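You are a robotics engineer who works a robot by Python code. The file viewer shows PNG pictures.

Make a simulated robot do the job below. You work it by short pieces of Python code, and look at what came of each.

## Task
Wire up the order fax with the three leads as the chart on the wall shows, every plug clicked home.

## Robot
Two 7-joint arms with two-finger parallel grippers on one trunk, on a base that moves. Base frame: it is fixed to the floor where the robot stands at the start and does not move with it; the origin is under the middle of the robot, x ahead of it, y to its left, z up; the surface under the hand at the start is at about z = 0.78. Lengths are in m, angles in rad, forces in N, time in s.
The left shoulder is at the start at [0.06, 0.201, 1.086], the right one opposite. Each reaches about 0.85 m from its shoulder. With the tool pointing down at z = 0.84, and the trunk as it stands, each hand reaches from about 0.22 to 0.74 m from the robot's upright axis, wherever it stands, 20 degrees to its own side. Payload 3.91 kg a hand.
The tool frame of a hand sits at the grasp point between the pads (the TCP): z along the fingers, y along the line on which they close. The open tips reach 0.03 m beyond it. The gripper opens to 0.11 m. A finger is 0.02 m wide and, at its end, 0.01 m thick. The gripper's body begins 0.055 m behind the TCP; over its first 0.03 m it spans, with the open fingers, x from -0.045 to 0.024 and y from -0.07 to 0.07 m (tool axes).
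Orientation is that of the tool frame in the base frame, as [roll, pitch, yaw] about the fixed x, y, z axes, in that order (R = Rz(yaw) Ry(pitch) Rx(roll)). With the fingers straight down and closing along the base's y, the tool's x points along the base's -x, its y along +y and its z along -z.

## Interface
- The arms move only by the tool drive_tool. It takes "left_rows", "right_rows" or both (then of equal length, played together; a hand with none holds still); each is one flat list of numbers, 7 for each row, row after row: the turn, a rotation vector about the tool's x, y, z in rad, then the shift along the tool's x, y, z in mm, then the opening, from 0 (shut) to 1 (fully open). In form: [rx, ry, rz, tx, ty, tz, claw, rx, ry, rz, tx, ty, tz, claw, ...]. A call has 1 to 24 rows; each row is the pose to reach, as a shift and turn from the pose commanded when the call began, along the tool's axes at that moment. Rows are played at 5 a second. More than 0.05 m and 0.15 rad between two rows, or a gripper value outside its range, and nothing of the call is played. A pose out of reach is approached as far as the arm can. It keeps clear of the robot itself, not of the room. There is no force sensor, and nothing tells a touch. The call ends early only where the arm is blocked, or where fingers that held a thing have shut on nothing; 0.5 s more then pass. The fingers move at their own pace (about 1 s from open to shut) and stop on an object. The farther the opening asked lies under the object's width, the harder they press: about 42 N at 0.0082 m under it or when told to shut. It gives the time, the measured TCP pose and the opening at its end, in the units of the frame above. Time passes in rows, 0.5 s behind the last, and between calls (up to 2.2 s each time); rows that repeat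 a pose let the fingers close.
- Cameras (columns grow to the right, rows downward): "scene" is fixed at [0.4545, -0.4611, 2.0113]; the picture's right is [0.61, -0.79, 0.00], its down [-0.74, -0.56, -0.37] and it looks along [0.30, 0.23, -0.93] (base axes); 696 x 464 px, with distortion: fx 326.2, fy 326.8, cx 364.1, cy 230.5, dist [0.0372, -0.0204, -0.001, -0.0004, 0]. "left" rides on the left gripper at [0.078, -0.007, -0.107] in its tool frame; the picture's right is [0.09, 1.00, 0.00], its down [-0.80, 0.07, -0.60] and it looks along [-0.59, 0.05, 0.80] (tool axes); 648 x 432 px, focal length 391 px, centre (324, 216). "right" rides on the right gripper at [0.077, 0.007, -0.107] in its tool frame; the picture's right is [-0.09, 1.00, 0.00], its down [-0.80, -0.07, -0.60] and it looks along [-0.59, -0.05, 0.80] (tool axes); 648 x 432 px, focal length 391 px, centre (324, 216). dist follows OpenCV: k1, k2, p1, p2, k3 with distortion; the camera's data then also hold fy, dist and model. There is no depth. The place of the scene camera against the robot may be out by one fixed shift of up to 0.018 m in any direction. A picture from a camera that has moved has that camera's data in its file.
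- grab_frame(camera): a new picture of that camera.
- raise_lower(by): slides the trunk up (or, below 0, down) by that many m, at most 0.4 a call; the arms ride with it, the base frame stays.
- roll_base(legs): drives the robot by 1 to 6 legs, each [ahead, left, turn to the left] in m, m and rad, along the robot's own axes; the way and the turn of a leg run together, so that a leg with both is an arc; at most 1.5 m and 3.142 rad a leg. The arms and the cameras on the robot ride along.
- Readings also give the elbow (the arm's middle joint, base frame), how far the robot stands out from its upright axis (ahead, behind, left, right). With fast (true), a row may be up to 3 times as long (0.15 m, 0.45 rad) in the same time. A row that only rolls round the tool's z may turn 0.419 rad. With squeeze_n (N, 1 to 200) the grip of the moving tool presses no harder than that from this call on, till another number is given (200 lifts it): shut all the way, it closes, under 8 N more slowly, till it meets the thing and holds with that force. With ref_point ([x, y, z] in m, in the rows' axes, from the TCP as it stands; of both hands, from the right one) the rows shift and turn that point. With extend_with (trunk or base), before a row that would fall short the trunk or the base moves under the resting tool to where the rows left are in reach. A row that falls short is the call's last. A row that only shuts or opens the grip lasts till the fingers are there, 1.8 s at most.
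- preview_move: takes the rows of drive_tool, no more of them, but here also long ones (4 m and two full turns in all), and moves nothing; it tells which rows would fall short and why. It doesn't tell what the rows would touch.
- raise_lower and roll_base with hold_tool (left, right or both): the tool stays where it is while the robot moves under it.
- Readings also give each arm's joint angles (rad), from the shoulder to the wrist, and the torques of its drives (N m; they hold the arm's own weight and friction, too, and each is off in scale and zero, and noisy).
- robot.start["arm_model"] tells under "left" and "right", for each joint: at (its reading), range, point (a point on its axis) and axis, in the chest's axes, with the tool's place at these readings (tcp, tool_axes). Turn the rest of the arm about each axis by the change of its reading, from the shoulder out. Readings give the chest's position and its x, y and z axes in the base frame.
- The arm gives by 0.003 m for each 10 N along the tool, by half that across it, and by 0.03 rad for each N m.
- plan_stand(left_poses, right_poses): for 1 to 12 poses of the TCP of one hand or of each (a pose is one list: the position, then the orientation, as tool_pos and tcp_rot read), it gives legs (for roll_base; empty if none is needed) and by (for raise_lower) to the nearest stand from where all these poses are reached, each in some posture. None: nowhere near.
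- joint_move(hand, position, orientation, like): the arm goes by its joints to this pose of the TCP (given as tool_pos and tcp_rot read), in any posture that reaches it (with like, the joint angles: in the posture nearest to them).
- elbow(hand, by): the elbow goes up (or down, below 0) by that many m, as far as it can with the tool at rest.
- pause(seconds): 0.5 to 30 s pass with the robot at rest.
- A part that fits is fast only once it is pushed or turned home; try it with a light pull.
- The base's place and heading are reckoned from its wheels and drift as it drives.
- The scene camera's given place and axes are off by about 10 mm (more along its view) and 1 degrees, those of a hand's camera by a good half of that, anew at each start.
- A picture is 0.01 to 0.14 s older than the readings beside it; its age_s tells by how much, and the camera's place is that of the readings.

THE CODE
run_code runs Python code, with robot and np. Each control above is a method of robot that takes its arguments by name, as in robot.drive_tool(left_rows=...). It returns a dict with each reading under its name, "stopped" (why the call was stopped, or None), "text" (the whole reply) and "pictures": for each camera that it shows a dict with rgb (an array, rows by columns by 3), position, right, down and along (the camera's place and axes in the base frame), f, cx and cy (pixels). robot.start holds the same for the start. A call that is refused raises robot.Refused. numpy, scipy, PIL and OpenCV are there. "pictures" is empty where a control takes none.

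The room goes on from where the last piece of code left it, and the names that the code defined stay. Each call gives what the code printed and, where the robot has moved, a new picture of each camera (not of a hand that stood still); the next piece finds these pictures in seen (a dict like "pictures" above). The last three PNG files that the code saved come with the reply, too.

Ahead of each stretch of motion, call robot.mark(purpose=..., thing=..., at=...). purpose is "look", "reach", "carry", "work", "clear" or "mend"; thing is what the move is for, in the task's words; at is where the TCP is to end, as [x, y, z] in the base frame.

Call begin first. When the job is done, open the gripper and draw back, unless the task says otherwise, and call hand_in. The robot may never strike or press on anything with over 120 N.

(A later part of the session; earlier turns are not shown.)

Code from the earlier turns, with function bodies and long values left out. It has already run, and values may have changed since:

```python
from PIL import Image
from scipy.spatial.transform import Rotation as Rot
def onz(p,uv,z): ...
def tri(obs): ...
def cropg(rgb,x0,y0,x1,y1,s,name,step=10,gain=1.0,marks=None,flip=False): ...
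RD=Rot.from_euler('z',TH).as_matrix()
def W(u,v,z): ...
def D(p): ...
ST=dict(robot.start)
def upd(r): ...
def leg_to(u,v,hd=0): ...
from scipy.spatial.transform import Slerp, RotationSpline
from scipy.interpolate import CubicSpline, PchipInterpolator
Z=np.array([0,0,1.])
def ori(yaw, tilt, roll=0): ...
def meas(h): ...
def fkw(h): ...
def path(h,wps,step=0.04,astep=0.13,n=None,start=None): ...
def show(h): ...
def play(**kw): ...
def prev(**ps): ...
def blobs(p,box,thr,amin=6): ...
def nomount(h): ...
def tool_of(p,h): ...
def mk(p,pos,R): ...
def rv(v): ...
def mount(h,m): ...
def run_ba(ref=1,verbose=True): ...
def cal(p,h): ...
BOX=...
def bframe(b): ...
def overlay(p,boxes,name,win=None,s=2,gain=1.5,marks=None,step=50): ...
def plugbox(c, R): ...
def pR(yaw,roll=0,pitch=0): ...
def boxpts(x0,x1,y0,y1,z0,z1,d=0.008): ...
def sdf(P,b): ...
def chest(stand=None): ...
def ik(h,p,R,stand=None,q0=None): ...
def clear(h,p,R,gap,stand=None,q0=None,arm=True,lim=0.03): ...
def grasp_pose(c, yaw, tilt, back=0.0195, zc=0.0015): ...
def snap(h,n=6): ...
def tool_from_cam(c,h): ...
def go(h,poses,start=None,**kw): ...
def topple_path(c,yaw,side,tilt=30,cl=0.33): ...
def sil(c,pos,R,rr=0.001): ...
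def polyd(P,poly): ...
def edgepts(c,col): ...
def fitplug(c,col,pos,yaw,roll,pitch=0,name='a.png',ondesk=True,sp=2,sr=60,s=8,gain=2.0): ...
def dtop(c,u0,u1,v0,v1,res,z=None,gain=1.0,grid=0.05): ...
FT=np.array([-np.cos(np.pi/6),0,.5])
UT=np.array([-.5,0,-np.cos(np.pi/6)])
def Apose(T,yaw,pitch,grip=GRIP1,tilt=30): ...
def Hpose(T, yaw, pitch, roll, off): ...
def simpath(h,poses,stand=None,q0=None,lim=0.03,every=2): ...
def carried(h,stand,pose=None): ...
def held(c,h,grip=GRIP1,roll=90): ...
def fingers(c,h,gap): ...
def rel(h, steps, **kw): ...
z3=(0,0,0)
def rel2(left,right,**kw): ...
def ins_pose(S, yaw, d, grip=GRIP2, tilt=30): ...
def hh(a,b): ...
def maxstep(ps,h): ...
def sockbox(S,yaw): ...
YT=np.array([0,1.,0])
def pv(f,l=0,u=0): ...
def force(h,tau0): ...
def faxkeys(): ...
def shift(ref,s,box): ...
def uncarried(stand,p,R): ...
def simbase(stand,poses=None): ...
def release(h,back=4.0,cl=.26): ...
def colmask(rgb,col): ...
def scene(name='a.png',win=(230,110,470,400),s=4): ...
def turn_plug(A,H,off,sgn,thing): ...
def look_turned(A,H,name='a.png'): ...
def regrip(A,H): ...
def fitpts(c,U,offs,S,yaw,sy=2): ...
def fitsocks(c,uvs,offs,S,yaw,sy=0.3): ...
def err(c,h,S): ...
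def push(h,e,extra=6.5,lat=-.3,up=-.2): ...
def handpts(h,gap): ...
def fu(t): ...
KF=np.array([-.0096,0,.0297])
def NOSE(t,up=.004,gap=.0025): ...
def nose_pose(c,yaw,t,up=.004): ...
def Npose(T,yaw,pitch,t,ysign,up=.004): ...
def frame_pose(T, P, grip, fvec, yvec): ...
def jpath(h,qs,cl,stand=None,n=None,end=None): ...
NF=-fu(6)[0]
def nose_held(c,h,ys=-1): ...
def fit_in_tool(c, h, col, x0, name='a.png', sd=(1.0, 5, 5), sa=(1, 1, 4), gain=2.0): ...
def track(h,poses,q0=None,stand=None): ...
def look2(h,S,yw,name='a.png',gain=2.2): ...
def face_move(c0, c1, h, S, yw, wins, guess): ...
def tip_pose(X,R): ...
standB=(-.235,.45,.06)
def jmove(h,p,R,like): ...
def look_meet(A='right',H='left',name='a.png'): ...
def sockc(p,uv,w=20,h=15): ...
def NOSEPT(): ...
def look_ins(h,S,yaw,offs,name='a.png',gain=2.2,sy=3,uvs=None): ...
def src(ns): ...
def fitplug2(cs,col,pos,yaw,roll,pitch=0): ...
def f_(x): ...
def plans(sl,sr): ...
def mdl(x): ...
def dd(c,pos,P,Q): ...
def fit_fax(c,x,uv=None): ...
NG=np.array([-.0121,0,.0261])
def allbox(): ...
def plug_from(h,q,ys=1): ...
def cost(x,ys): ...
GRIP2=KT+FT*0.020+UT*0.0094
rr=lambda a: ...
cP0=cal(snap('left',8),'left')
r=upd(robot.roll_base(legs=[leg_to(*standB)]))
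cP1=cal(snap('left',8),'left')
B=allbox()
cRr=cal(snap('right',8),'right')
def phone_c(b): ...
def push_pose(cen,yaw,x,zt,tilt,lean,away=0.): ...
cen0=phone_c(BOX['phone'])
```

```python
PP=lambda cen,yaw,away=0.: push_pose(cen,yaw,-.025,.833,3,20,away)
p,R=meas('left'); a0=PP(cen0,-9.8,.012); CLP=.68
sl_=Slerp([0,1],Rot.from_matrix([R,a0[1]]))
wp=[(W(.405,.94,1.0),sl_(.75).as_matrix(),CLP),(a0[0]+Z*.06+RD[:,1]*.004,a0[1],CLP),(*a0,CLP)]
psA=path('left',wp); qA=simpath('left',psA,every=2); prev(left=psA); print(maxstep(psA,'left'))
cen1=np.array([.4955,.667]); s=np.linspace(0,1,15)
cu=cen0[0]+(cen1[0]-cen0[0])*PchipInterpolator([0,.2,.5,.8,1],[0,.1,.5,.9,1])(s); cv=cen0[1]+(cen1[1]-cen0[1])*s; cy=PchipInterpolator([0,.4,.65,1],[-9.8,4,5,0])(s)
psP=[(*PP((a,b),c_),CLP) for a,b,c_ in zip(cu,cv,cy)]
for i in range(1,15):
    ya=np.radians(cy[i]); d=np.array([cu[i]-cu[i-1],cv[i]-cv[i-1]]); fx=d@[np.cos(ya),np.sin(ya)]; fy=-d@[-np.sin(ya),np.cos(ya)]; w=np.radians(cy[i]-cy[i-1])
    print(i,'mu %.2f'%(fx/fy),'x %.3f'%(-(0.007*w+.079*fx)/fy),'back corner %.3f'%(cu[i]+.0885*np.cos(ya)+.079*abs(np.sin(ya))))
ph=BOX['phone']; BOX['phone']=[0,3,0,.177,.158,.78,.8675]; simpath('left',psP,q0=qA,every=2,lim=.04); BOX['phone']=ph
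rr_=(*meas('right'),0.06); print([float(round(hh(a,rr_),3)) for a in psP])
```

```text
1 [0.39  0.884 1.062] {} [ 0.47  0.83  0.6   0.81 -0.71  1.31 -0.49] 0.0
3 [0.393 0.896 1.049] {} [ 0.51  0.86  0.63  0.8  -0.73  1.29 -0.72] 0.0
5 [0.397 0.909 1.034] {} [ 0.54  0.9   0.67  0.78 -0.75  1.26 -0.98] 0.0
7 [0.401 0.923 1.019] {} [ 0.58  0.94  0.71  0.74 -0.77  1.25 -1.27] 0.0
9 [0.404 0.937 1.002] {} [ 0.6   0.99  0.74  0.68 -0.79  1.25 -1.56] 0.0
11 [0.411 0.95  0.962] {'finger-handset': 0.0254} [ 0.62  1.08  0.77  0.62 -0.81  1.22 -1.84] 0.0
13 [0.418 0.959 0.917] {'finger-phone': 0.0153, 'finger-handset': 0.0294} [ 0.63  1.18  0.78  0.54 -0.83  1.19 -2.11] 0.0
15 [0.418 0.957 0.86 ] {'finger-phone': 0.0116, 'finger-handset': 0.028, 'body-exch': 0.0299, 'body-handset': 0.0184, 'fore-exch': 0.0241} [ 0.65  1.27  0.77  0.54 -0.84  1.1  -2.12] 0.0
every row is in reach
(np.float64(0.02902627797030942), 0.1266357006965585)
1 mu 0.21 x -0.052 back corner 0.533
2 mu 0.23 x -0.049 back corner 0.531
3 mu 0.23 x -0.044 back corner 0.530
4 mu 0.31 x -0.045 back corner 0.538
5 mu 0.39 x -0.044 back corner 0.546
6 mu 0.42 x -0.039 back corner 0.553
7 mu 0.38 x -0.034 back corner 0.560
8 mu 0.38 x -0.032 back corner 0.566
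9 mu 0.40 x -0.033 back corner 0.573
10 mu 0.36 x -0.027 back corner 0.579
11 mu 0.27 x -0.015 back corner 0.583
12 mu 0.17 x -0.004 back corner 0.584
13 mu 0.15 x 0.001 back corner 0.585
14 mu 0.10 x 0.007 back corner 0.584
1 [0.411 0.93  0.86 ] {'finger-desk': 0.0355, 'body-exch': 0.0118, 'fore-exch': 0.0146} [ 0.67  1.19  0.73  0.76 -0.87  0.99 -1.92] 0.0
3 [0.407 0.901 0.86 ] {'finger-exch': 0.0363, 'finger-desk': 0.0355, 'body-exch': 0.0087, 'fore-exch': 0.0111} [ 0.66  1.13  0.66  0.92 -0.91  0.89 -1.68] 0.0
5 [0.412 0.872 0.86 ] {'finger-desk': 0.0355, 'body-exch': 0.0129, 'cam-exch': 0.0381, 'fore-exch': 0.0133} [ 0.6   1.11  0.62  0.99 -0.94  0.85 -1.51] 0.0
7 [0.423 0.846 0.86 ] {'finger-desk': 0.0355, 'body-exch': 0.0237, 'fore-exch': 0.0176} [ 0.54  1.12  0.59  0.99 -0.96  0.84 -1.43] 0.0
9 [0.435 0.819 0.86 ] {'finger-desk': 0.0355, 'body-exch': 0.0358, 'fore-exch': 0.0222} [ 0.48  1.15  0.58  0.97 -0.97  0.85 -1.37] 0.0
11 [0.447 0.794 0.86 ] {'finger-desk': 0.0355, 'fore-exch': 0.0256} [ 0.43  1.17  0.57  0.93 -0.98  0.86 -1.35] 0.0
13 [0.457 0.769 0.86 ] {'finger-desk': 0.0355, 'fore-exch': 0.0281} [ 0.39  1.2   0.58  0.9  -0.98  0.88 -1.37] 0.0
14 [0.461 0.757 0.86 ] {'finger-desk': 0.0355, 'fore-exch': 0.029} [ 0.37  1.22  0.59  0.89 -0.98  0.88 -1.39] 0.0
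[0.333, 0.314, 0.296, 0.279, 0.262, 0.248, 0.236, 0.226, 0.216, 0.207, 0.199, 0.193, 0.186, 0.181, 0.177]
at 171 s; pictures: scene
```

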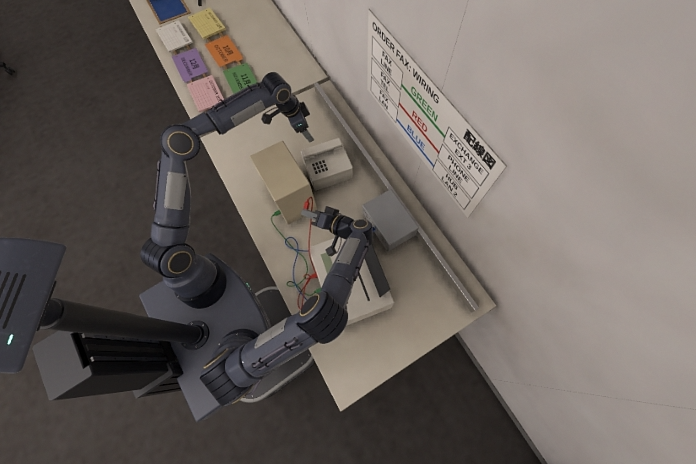

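```python
PP=lambda cen,yaw,away=0.: push_pose(cen,yaw,-.023,.835,3,17,away); CLP=.66
a0=PP(cen0,-9.8,.011); sl_=Slerp([0,1],Rot.from_matrix([R,a0[1]]))
wp=[(W(.405,.94,1.0),sl_(.75).as_matrix(),CLP),(a0[0]+Z*.06+RD[:,1]*.003,a0[1],CLP),(*a0,CLP)]
psA=path('left',wp,n=15); qA=simpath('left',psA,every=5); prev(left=psA); print(maxstep(psA,'left'))
psP=[(*PP((a,b),c_),CLP) for a,b,c_ in zip(cu,cv,cy)]
ph=BOX['phone']; BOX['phone']=[0,3,0,.177,.158,.78,.8675]; simpath('left',psP[:7],q0=qA,every=2,lim=.03); BOX['phone']=ph
robot.mark(purpose='reach',thing='phone',at=a0[0].tolist())
go('left',psA)
cP2=cal(snap('left',8),'left'); B=allbox(); overlay(cP2,[bframe(B[k]) for k in('phone','exch','hub','rail')],'a.png',None,2,1.8)
```

```text
4 [0.396 0.905 1.04 ] {} [ 0.52  0.9   0.65  0.75 -0.74  1.31 -0.9 ] 0.0
9 [0.407 0.942 0.992] {} [ 0.57  1.04  0.73  0.59 -0.8   1.31 -1.67] 0.0
14 [0.421 0.955 0.863] {'finger-phone': 0.0106, 'finger-handset': 0.027, 'body-handset': 0.0187, 'fore-exch': 0.0246} [ 0.59  1.3   0.74  0.42 -0.85  1.19 -2.14] 0.0
every row is in reach
(np.float64(0.030924913606512745), 0.1351578819955092)
1 [0.415 0.93  0.863] {'body-exch': 0.0206, 'fore-exch': 0.0211} [ 0.62  1.22  0.71  0.66 -0.87  1.08 -1.94] 0.0
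3 [0.41  0.901 0.863] {'body-exch': 0.0175, 'fore-exch': 0.0202} [ 0.62  1.16  0.66  0.84 -0.89  0.98 -1.7 ] 0.0
5 [0.415 0.873 0.863] {'body-exch': 0.0215, 'fore-exch': 0.0225} [ 0.57  1.14  0.62  0.9  -0.92  0.94 -1.55] 0.0
6 [0.421 0.859 0.863] {'body-exch': 0.0269, 'fore-exch': 0.0244} [ 0.54  1.15  0.61  0.9  -0.92  0.94 -1.5 ] 0.0
left desk [0.4208 0.9539 0.8645] yaw -99.7 z [ 0.2761 -0.1032 -0.9556] gap 0.072 q [0.585, 1.286, 0.691, 0.44, -0.792, 1.178, -2.136] tau [-6.06, -19.6, 2.77, -3.5, 0.17, -0.31, 0.04] t 175.5
at 176 s; pictures: scene, left, a.png
```

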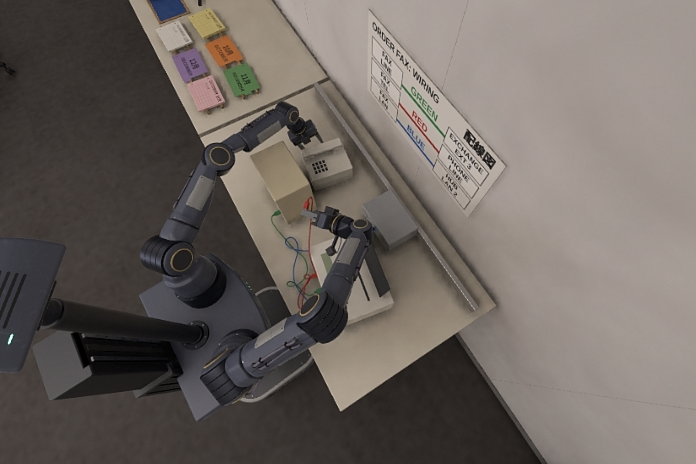

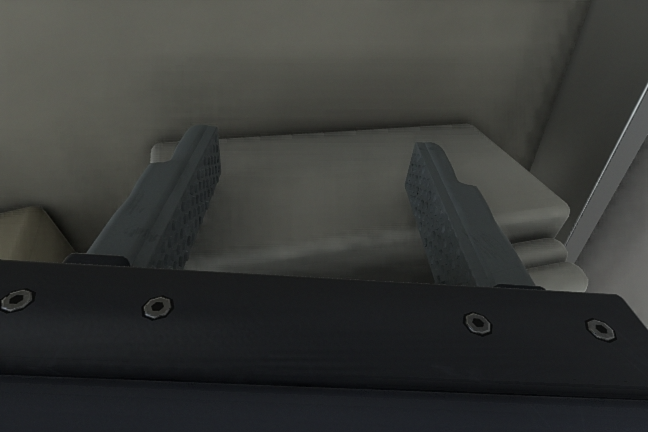

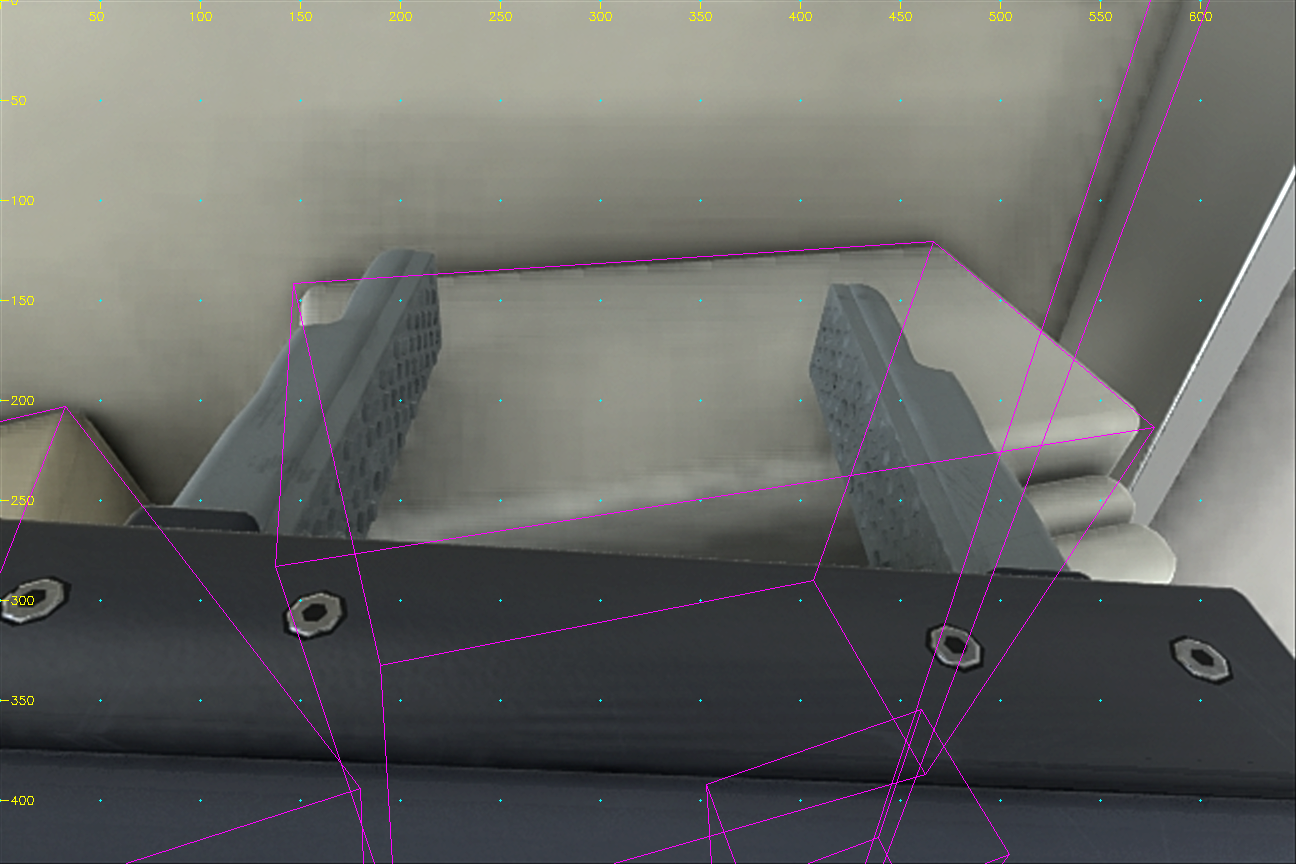

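```python
robot.mark(purpose='work',thing='phone: slide it out to reach its sockets',at=psP[-1][0].tolist())
tau0=np.array(ST['left_joint torques'])
go('left',[(*PP(cen0,-9.8,.005),CLP)]+psP[:11]); print(force('left',tau0))
def setphone(cen,yaw): a=np.radians(yaw); BOX['phone']=[cen[0]-.0885*np.cos(a),cen[1]-.0885*np.sin(a),yaw,.177,.158,.78,.8675]
setphone((cu[10],cv[10]),cy[10])
cP3=cal(snap('left',8),'left'); B=allbox(); overlay(cP3,[bframe(B[k]) for k in('phone','exch','hub','rail')],'a.png',None,2,1.8)
sc=cal(snap('scene',8),'scene'); overlay(sc,[bframe(B[k]) for k in('phone','exch','hub','rail')],'b.png',(290,130,430,260),7,1.4,step=20)
```

```text
left desk [0.4439 0.8068 0.8632] yaw -85.5 z [ 0.2982 -0.0239 -0.9542] gap 0.072 q [0.435, 1.18, 0.586, 0.883, -0.96, 0.937, -1.391] tau [-7.59, -17.46, 4.78, -3.29, 0.29, -0.57, 0.07] t 178.3
[ 2.9  1.3 -0. ]
at 178 s; pictures: scene, left, a.png, b.png
```

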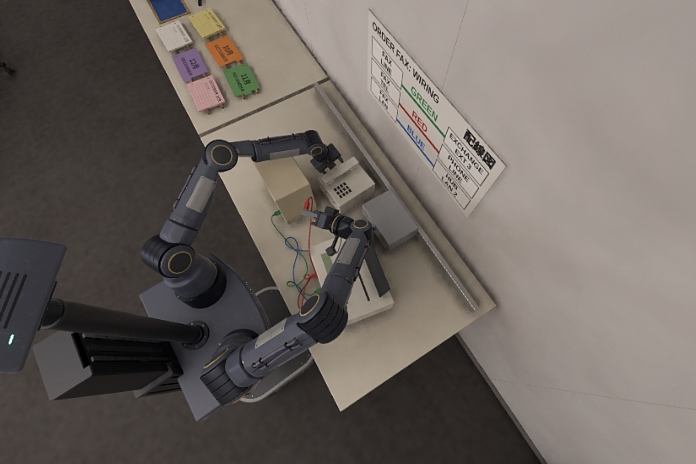

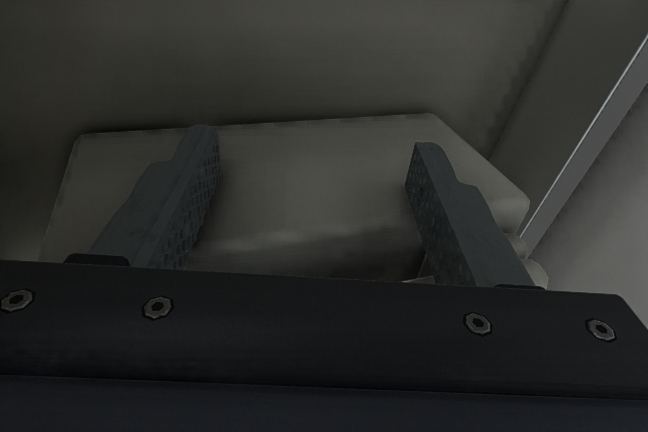

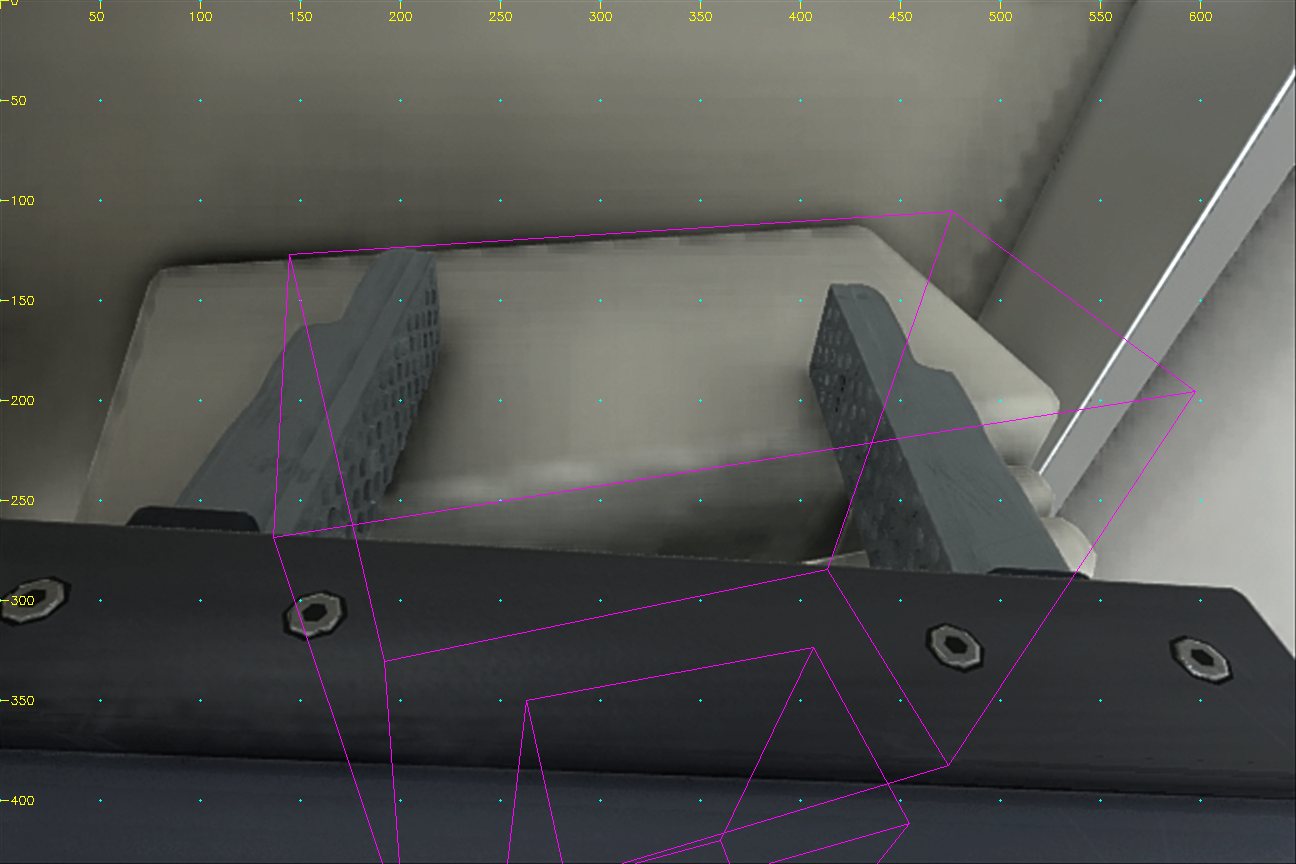

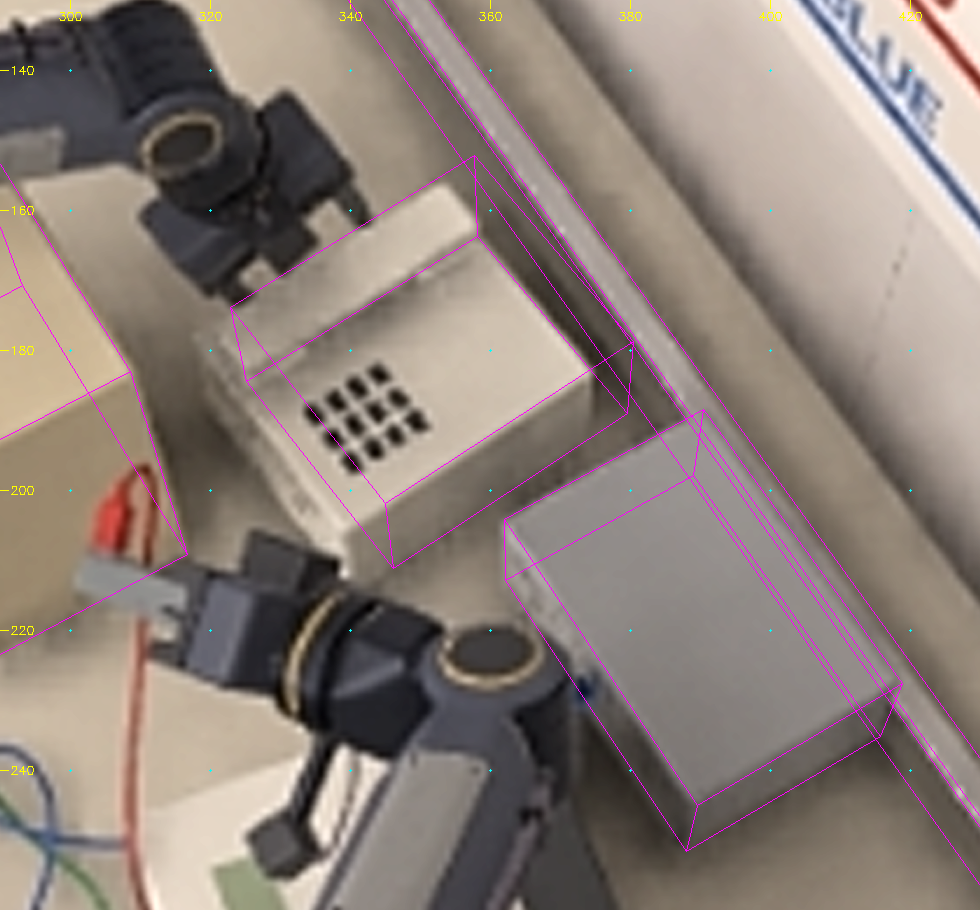

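```python
A_=D(onz(cP3,(76,134),.782)); B_=D(onz(cP3,(435,112),.782)); d_=(B_-A_)[:2]; yw=np.degrees(np.arctan2(d_[1],d_[0])); nrm=np.array([d_[1],-d_[0]])/np.linalg.norm(d_); cen2=(A_+B_)[:2]/2+nrm*.079
print(A_,B_,np.linalg.norm(d_),yw,cen2)
p,R=meas('left'); K=D(p+R@KF); xo=(K[:2]-cen2)@d_/np.linalg.norm(d_); print('x',xo,'side',(K[:2]-cen2)@-nrm)
cen3=np.array([cen2[0]+.008,.6655]); ss=np.array([.15,.35,.55,.72,.85,.94,1])
psQ=[(*push_pose(cen2+(cen3-cen2)*a,4.5+(-.5-4.5)*min(1,a/.85),xo,.835,3,17),CLP) for a in ss]; print([np.round(D(a[0]),3).tolist() for a in psQ])
go('left',psQ); print(force('left',tau0))
setphone(cen3,-.5)
cP4=cal(snap('left',8),'left'); B=allbox(); overlay(cP4,[bframe(B[k]) for k in('phone','exch','hub','rail')],'a.png',None,2,1.8)
sc=cal(snap('scene',8),'scene'); overlay(sc,[bframe(B[k]) for k in('phone','exch','hub','rail')],'b.png',(290,130,430,260),7,1.4,step=20)
```

```text
[0.3624 0.7882 0.782 ] [0.5381 0.8018 0.782 ] 0.17618805874218016 4.399942200286871 [0.4563 0.7162]
x 0.0032006806908873226 side 0.08027923934157272
[[0.447, 0.798, 0.863], [0.45, 0.788, 0.863], [0.453, 0.778, 0.863], [0.456, 0.77, 0.863], [0.459, 0.763, 0.863], [0.459, 0.759, 0.863], [0.46, 0.756, 0.863]]
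left desk [0.4596 0.7597 0.8618] yaw -90.1 z [ 0.2906 -0.0473 -0.9557] gap 0.072 q [0.346, 1.23, 0.585, 0.824, -0.955, 0.967, -1.421] tau [-10.79, -16.51, 6.28, -1.14, 1.28, -0.71, 0.05] t 180.3
[7.1 1.  2.8]
at 180 s; pictures: scene, left, a.png, b.png
```

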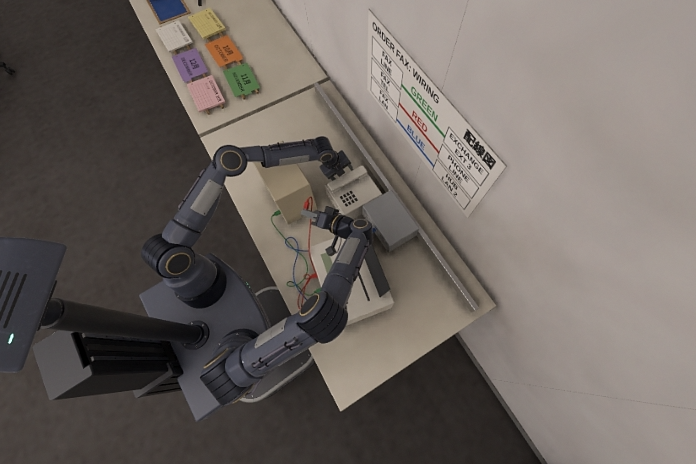

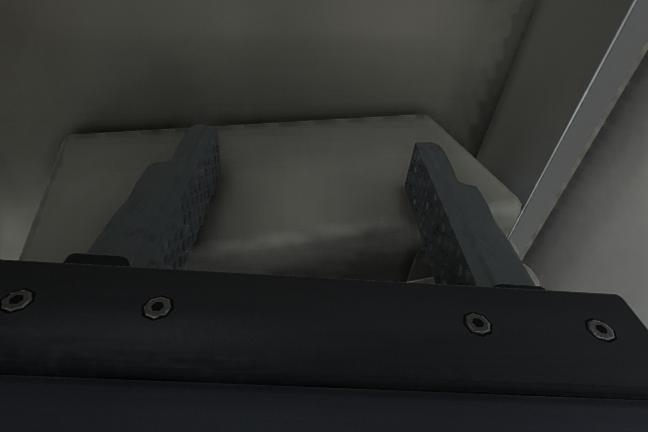

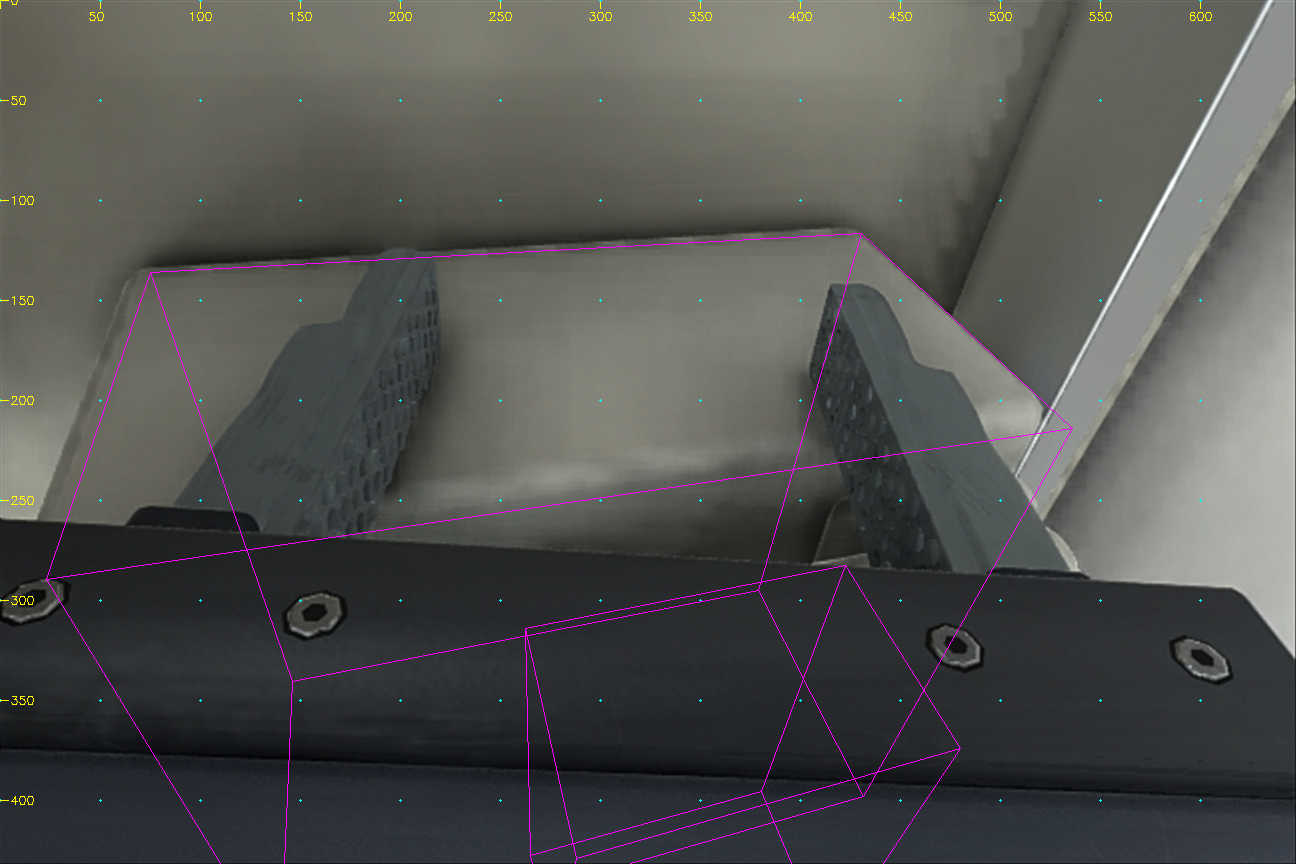

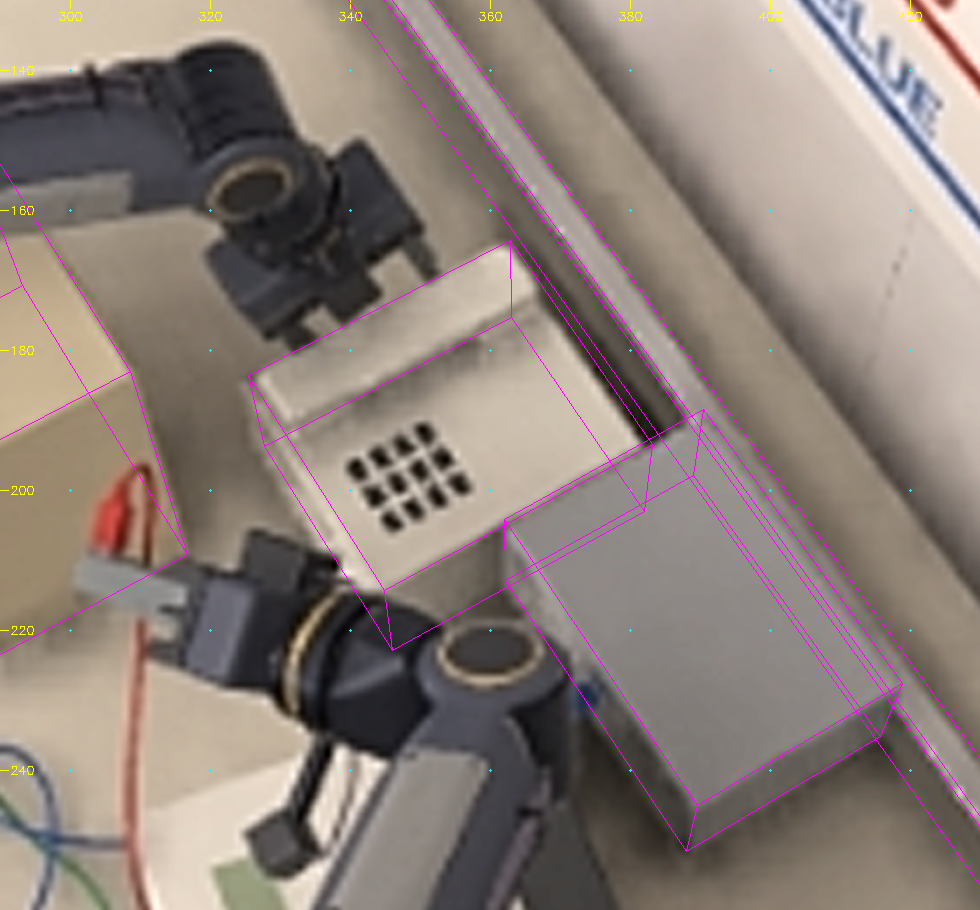

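```python
setphone((.460,.668),-.2); BOX['hub'][1]=.488
pr,Rr=meas('right'); f_=Rr@NF; PH_=np.stack([f_,np.cross(Rr[:,1],f_),Rr[:,1]],1); T=pr+Rr@NG; print(D(T),np.round(Rot.from_matrix(RD.T@PH_).as_euler('xyz',degrees=True),1))
aL=frame_pose(T+PH_[:,2]*.028-PH_[:,0]*.004,PH_,GRIP2,FT,PH_[:,1]); p,R=meas('left'); sl_=Slerp([0,1],Rot.from_matrix([R,aL[1]]))
wp=[(p+RD[:,1]*.014-R[:,2]*.025,R,.66),(W(.42,.765,1.0),sl_(.25).as_matrix(),.5),(W(.31,.67,1.125),sl_(.8).as_matrix(),.3),(aL[0]-aL[1][:,2]*.025,aL[1],.27),(*aL,.27)]
ps=path('left',wp); simpath('left',ps,every=2,lim=.04); print([float(round(hh(a,(pr,Rr,.06)),3)) for a in ps],maxstep(ps,'left')); prev(left=ps)
aF=frame_pose(T,PH_,GRIP2,FT,PH_[:,1])
from scipy.spatial import cKDTree
for k,v in handpts('left',.028).items():
    for k2,v2 in handpts('right',.007).items(): print(k,k2,round(cKDTree(aF[0]+v@aF[1].T).query(pr+v2@Rr.T)[0].min(),3),end='; ')
```

```text
[0.2412 0.6032 1.0411] [  23.8   22.  -135.3]
1 [0.444 0.772 0.916] {'finger-phone': 0.0172, 'finger-handset': 0.027} [ 0.39  1.11  0.63  0.91 -0.92  1.03 -1.5 ] 0.0
3 [0.425 0.767 0.981] {} [ 0.41  0.99  0.72  0.97 -0.86  1.13 -1.63] 0.0
5 [0.387 0.737 1.037] {} [ 0.46  0.85  0.82  1.11 -0.8   1.19 -1.76] 0.0
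7 [0.342 0.698 1.089] {} [ 0.5   0.74  0.94  1.24 -0.71  1.26 -1.88] 0.0
9 [0.294 0.663 1.123] {} [ 0.55  0.64  1.05  1.37 -0.63  1.31 -1.98] 0.0
11 [0.241 0.637 1.114] {} [ 0.66  0.56  1.15  1.58 -0.56  1.24 -2.05] 0.0
12 [0.235 0.625 1.094] {} [ 0.66  0.58  1.14  1.64 -0.58  1.17 -2.03] 0.0
[0.184, 0.187, 0.185, 0.182, 0.171, 0.155, 0.143, 0.121, 0.104, 0.081, 0.058, 0.038, 0.014] (np.float64(0.039838878144259245), 0.11175690363728297)
every row is in reach
finger finger 0.008; finger body 0.053; finger cam 0.135; body finger 0.072; body body 0.046; body cam 0.142; cam finger 0.15; cam body 0.144; cam cam 0.242;
at 180 s; pictures: scene
```

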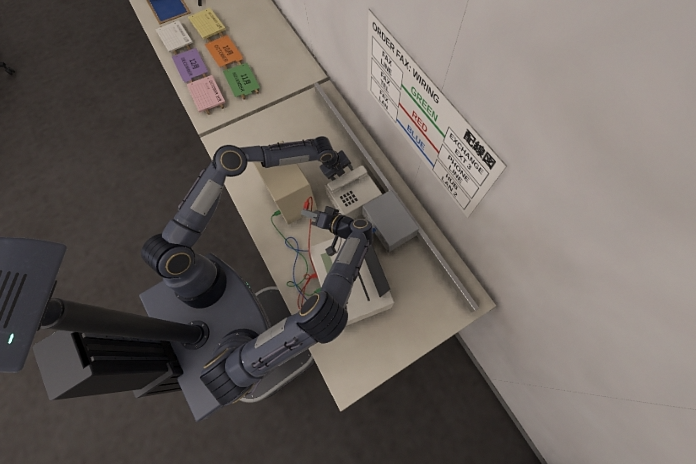

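```python
robot.mark(purpose='reach',thing='red plug: take it from the right hand',at=aF[0].tolist())
go('left',ps)
c=cal(snap('left',8),'left'); P0,R0p=held(c,'left',GRIP2,0); x0=R0p.T@(T-P0)*1000; print(x0)
a,b=fkw('left'),fkw('right'); Rp_=a[1]@np.stack([FT,YT,UT],1); print('by joints',Rp_.T@(b[0]+b[1]@NG-a[0]-a[1]@GRIP2)*1000)
xh=fit_in_tool(c,'left','red',x0,name='a.png')
```

```text
left desk [0.2369 0.6243 1.0946] yaw -144.7 z [ 0.1233 -0.3777 -0.9177] gap 0.0307 q [0.663, 0.586, 1.147, 1.637, -0.576, 1.173, -2.039] tau [-4.42, -11.17, 5.11, -4.9, 0.2, -0.36, 0.0] t 183.8
[  3.2055  -0.8514 -29.0364]
by joints [  5.0742  -0.8433 -28.7763]
offset [  3.35  -0.04 -26.24  -0.01  -0.49   1.06] rms 0.91 227
at 184 s; pictures: scene, left, a.png
```

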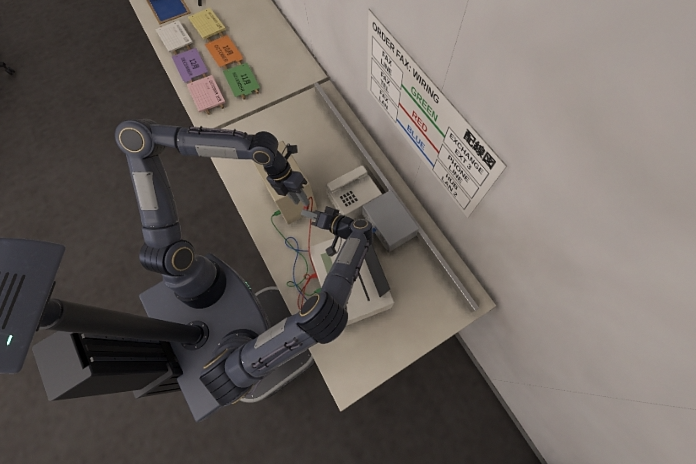

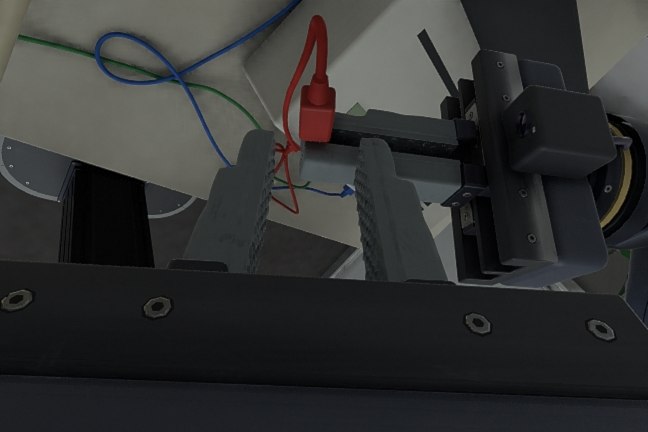

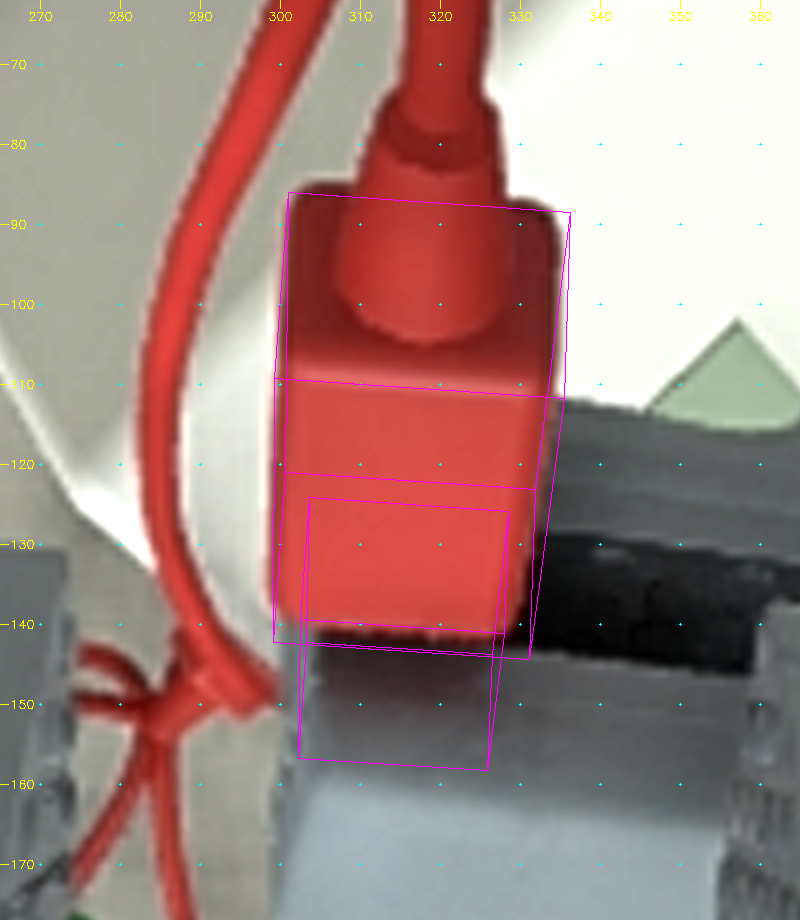

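```python
x=np.array([4.1,-.5,-27.4])
rel('left',[(z3,pv(x[0]*b,x[1],x[2]*a),cl) for a,b,cl in((.3,.1,.26),(.65,.3,.24),(.9,.8,.22),(1,1,.21))])
ch,ca=look_turned('left','right','b.png')
P0,R0p=held(ca,'left',GRIP2,0); x0=R0p.T@(T-P0)*1000; print(x0)
a,b=fkw('left'),fkw('right'); Rp_=a[1]@np.stack([FT,YT,UT],1); print('by joints',Rp_.T@(b[0]+b[1]@NG-a[0]-a[1]@GRIP2)*1000)
xh=fit_in_tool(ca,'left','red',np.zeros(3),name='a.png')
```

```text
left desk [0.2482 0.6204 1.0691] yaw -144.8 z [ 0.1264 -0.3703 -0.9203] gap 0.0223 q [0.627, 0.639, 1.096, 1.641, -0.627, 1.127, -2.026] tau [-4.15, -11.7, 5.19, -4.15, 0.16, -0.48, 0.06] t 185.0
[-0.4423 -0.3071 -1.0816]
by joints [ 1.0148  0.3972 -1.6067]
offset [ 0.09  0.79 -0.46  0.15 -0.85  0.56] rms 0.85 219
at 185 s; pictures: scene, left, b.png, a.png
```

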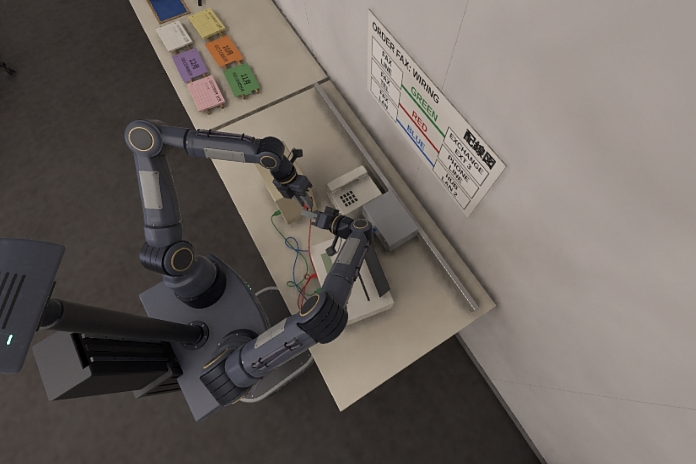

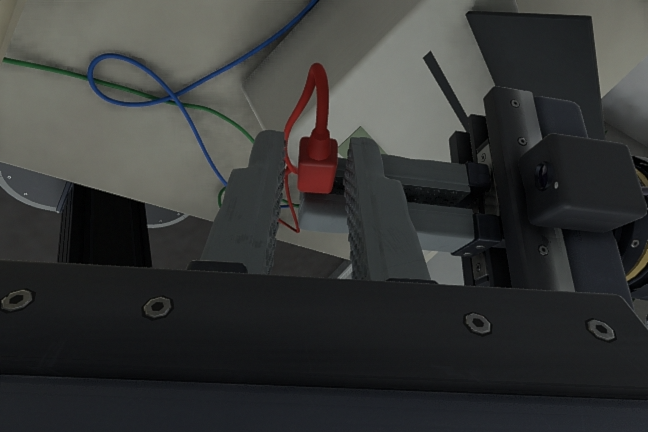

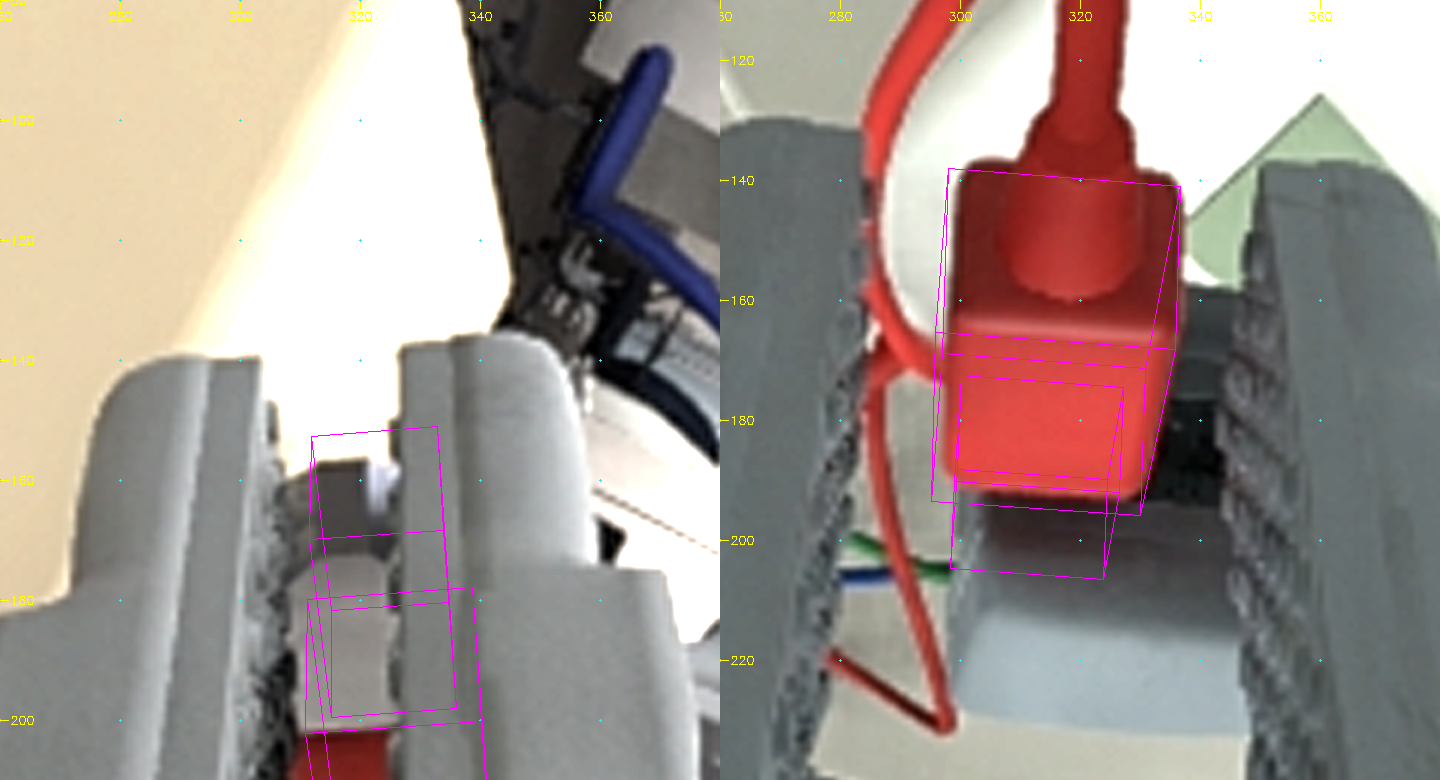

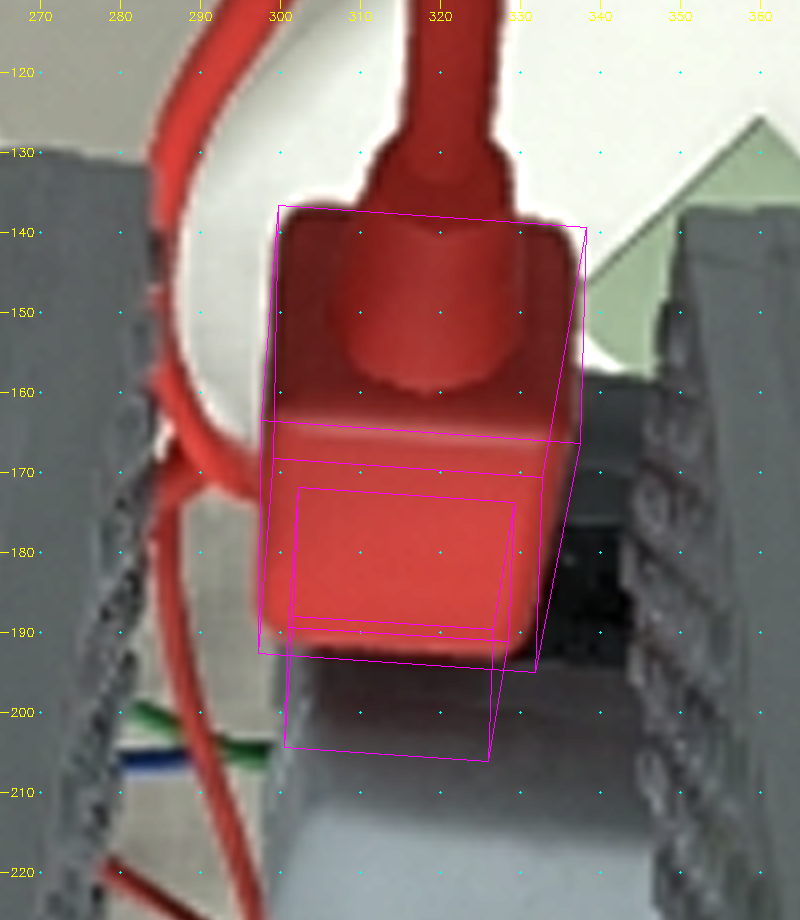

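```python
rel('left',[(z3,pv(.3,.4,-.7),.18),(z3,pv(.3,.4,-.7),0)]); assert .0115<ST['left_finger_gap']<.015
rel('right',[(z3,z3,.24)])
ch=cal(snap('right',6),'right'); ca=cal(snap('left',6),'left'); pb=plugbox(*held(ca,'left',GRIP2,0))
Image.fromarray(np.hstack([overlay(ch,pb+fingers(ca,'left',.0128),None,(270,130,370,270),6,2.0,step=10),overlay(ca,pb,None,(270,100,370,240),6,2.2,step=10)])).save('a.png')
```

```text
left desk [0.2487 0.6201 1.0687] yaw -144.7 z [ 0.1271 -0.3701 -0.9203] gap 0.0127 q [0.625, 0.642, 1.094, 1.641, -0.627, 1.126, -2.026] tau [-3.79, -12.39, 5.56, -4.16, 0.29, -0.28, -0.01] t 185.9
right desk [0.2469 0.5732 1.0462] yaw 85.1 z [-0.4653  0.8204 -0.3323] gap 0.0269 q [-0.063, 1.016, 0.307, 1.267, 0.651, 1.264, -0.869] tau [-6.26, -17.52, 4.63, -4.18, 0.91, 0.48, -0.19] t 186.7
at 187 s; pictures: scene, right, left, a.png
```

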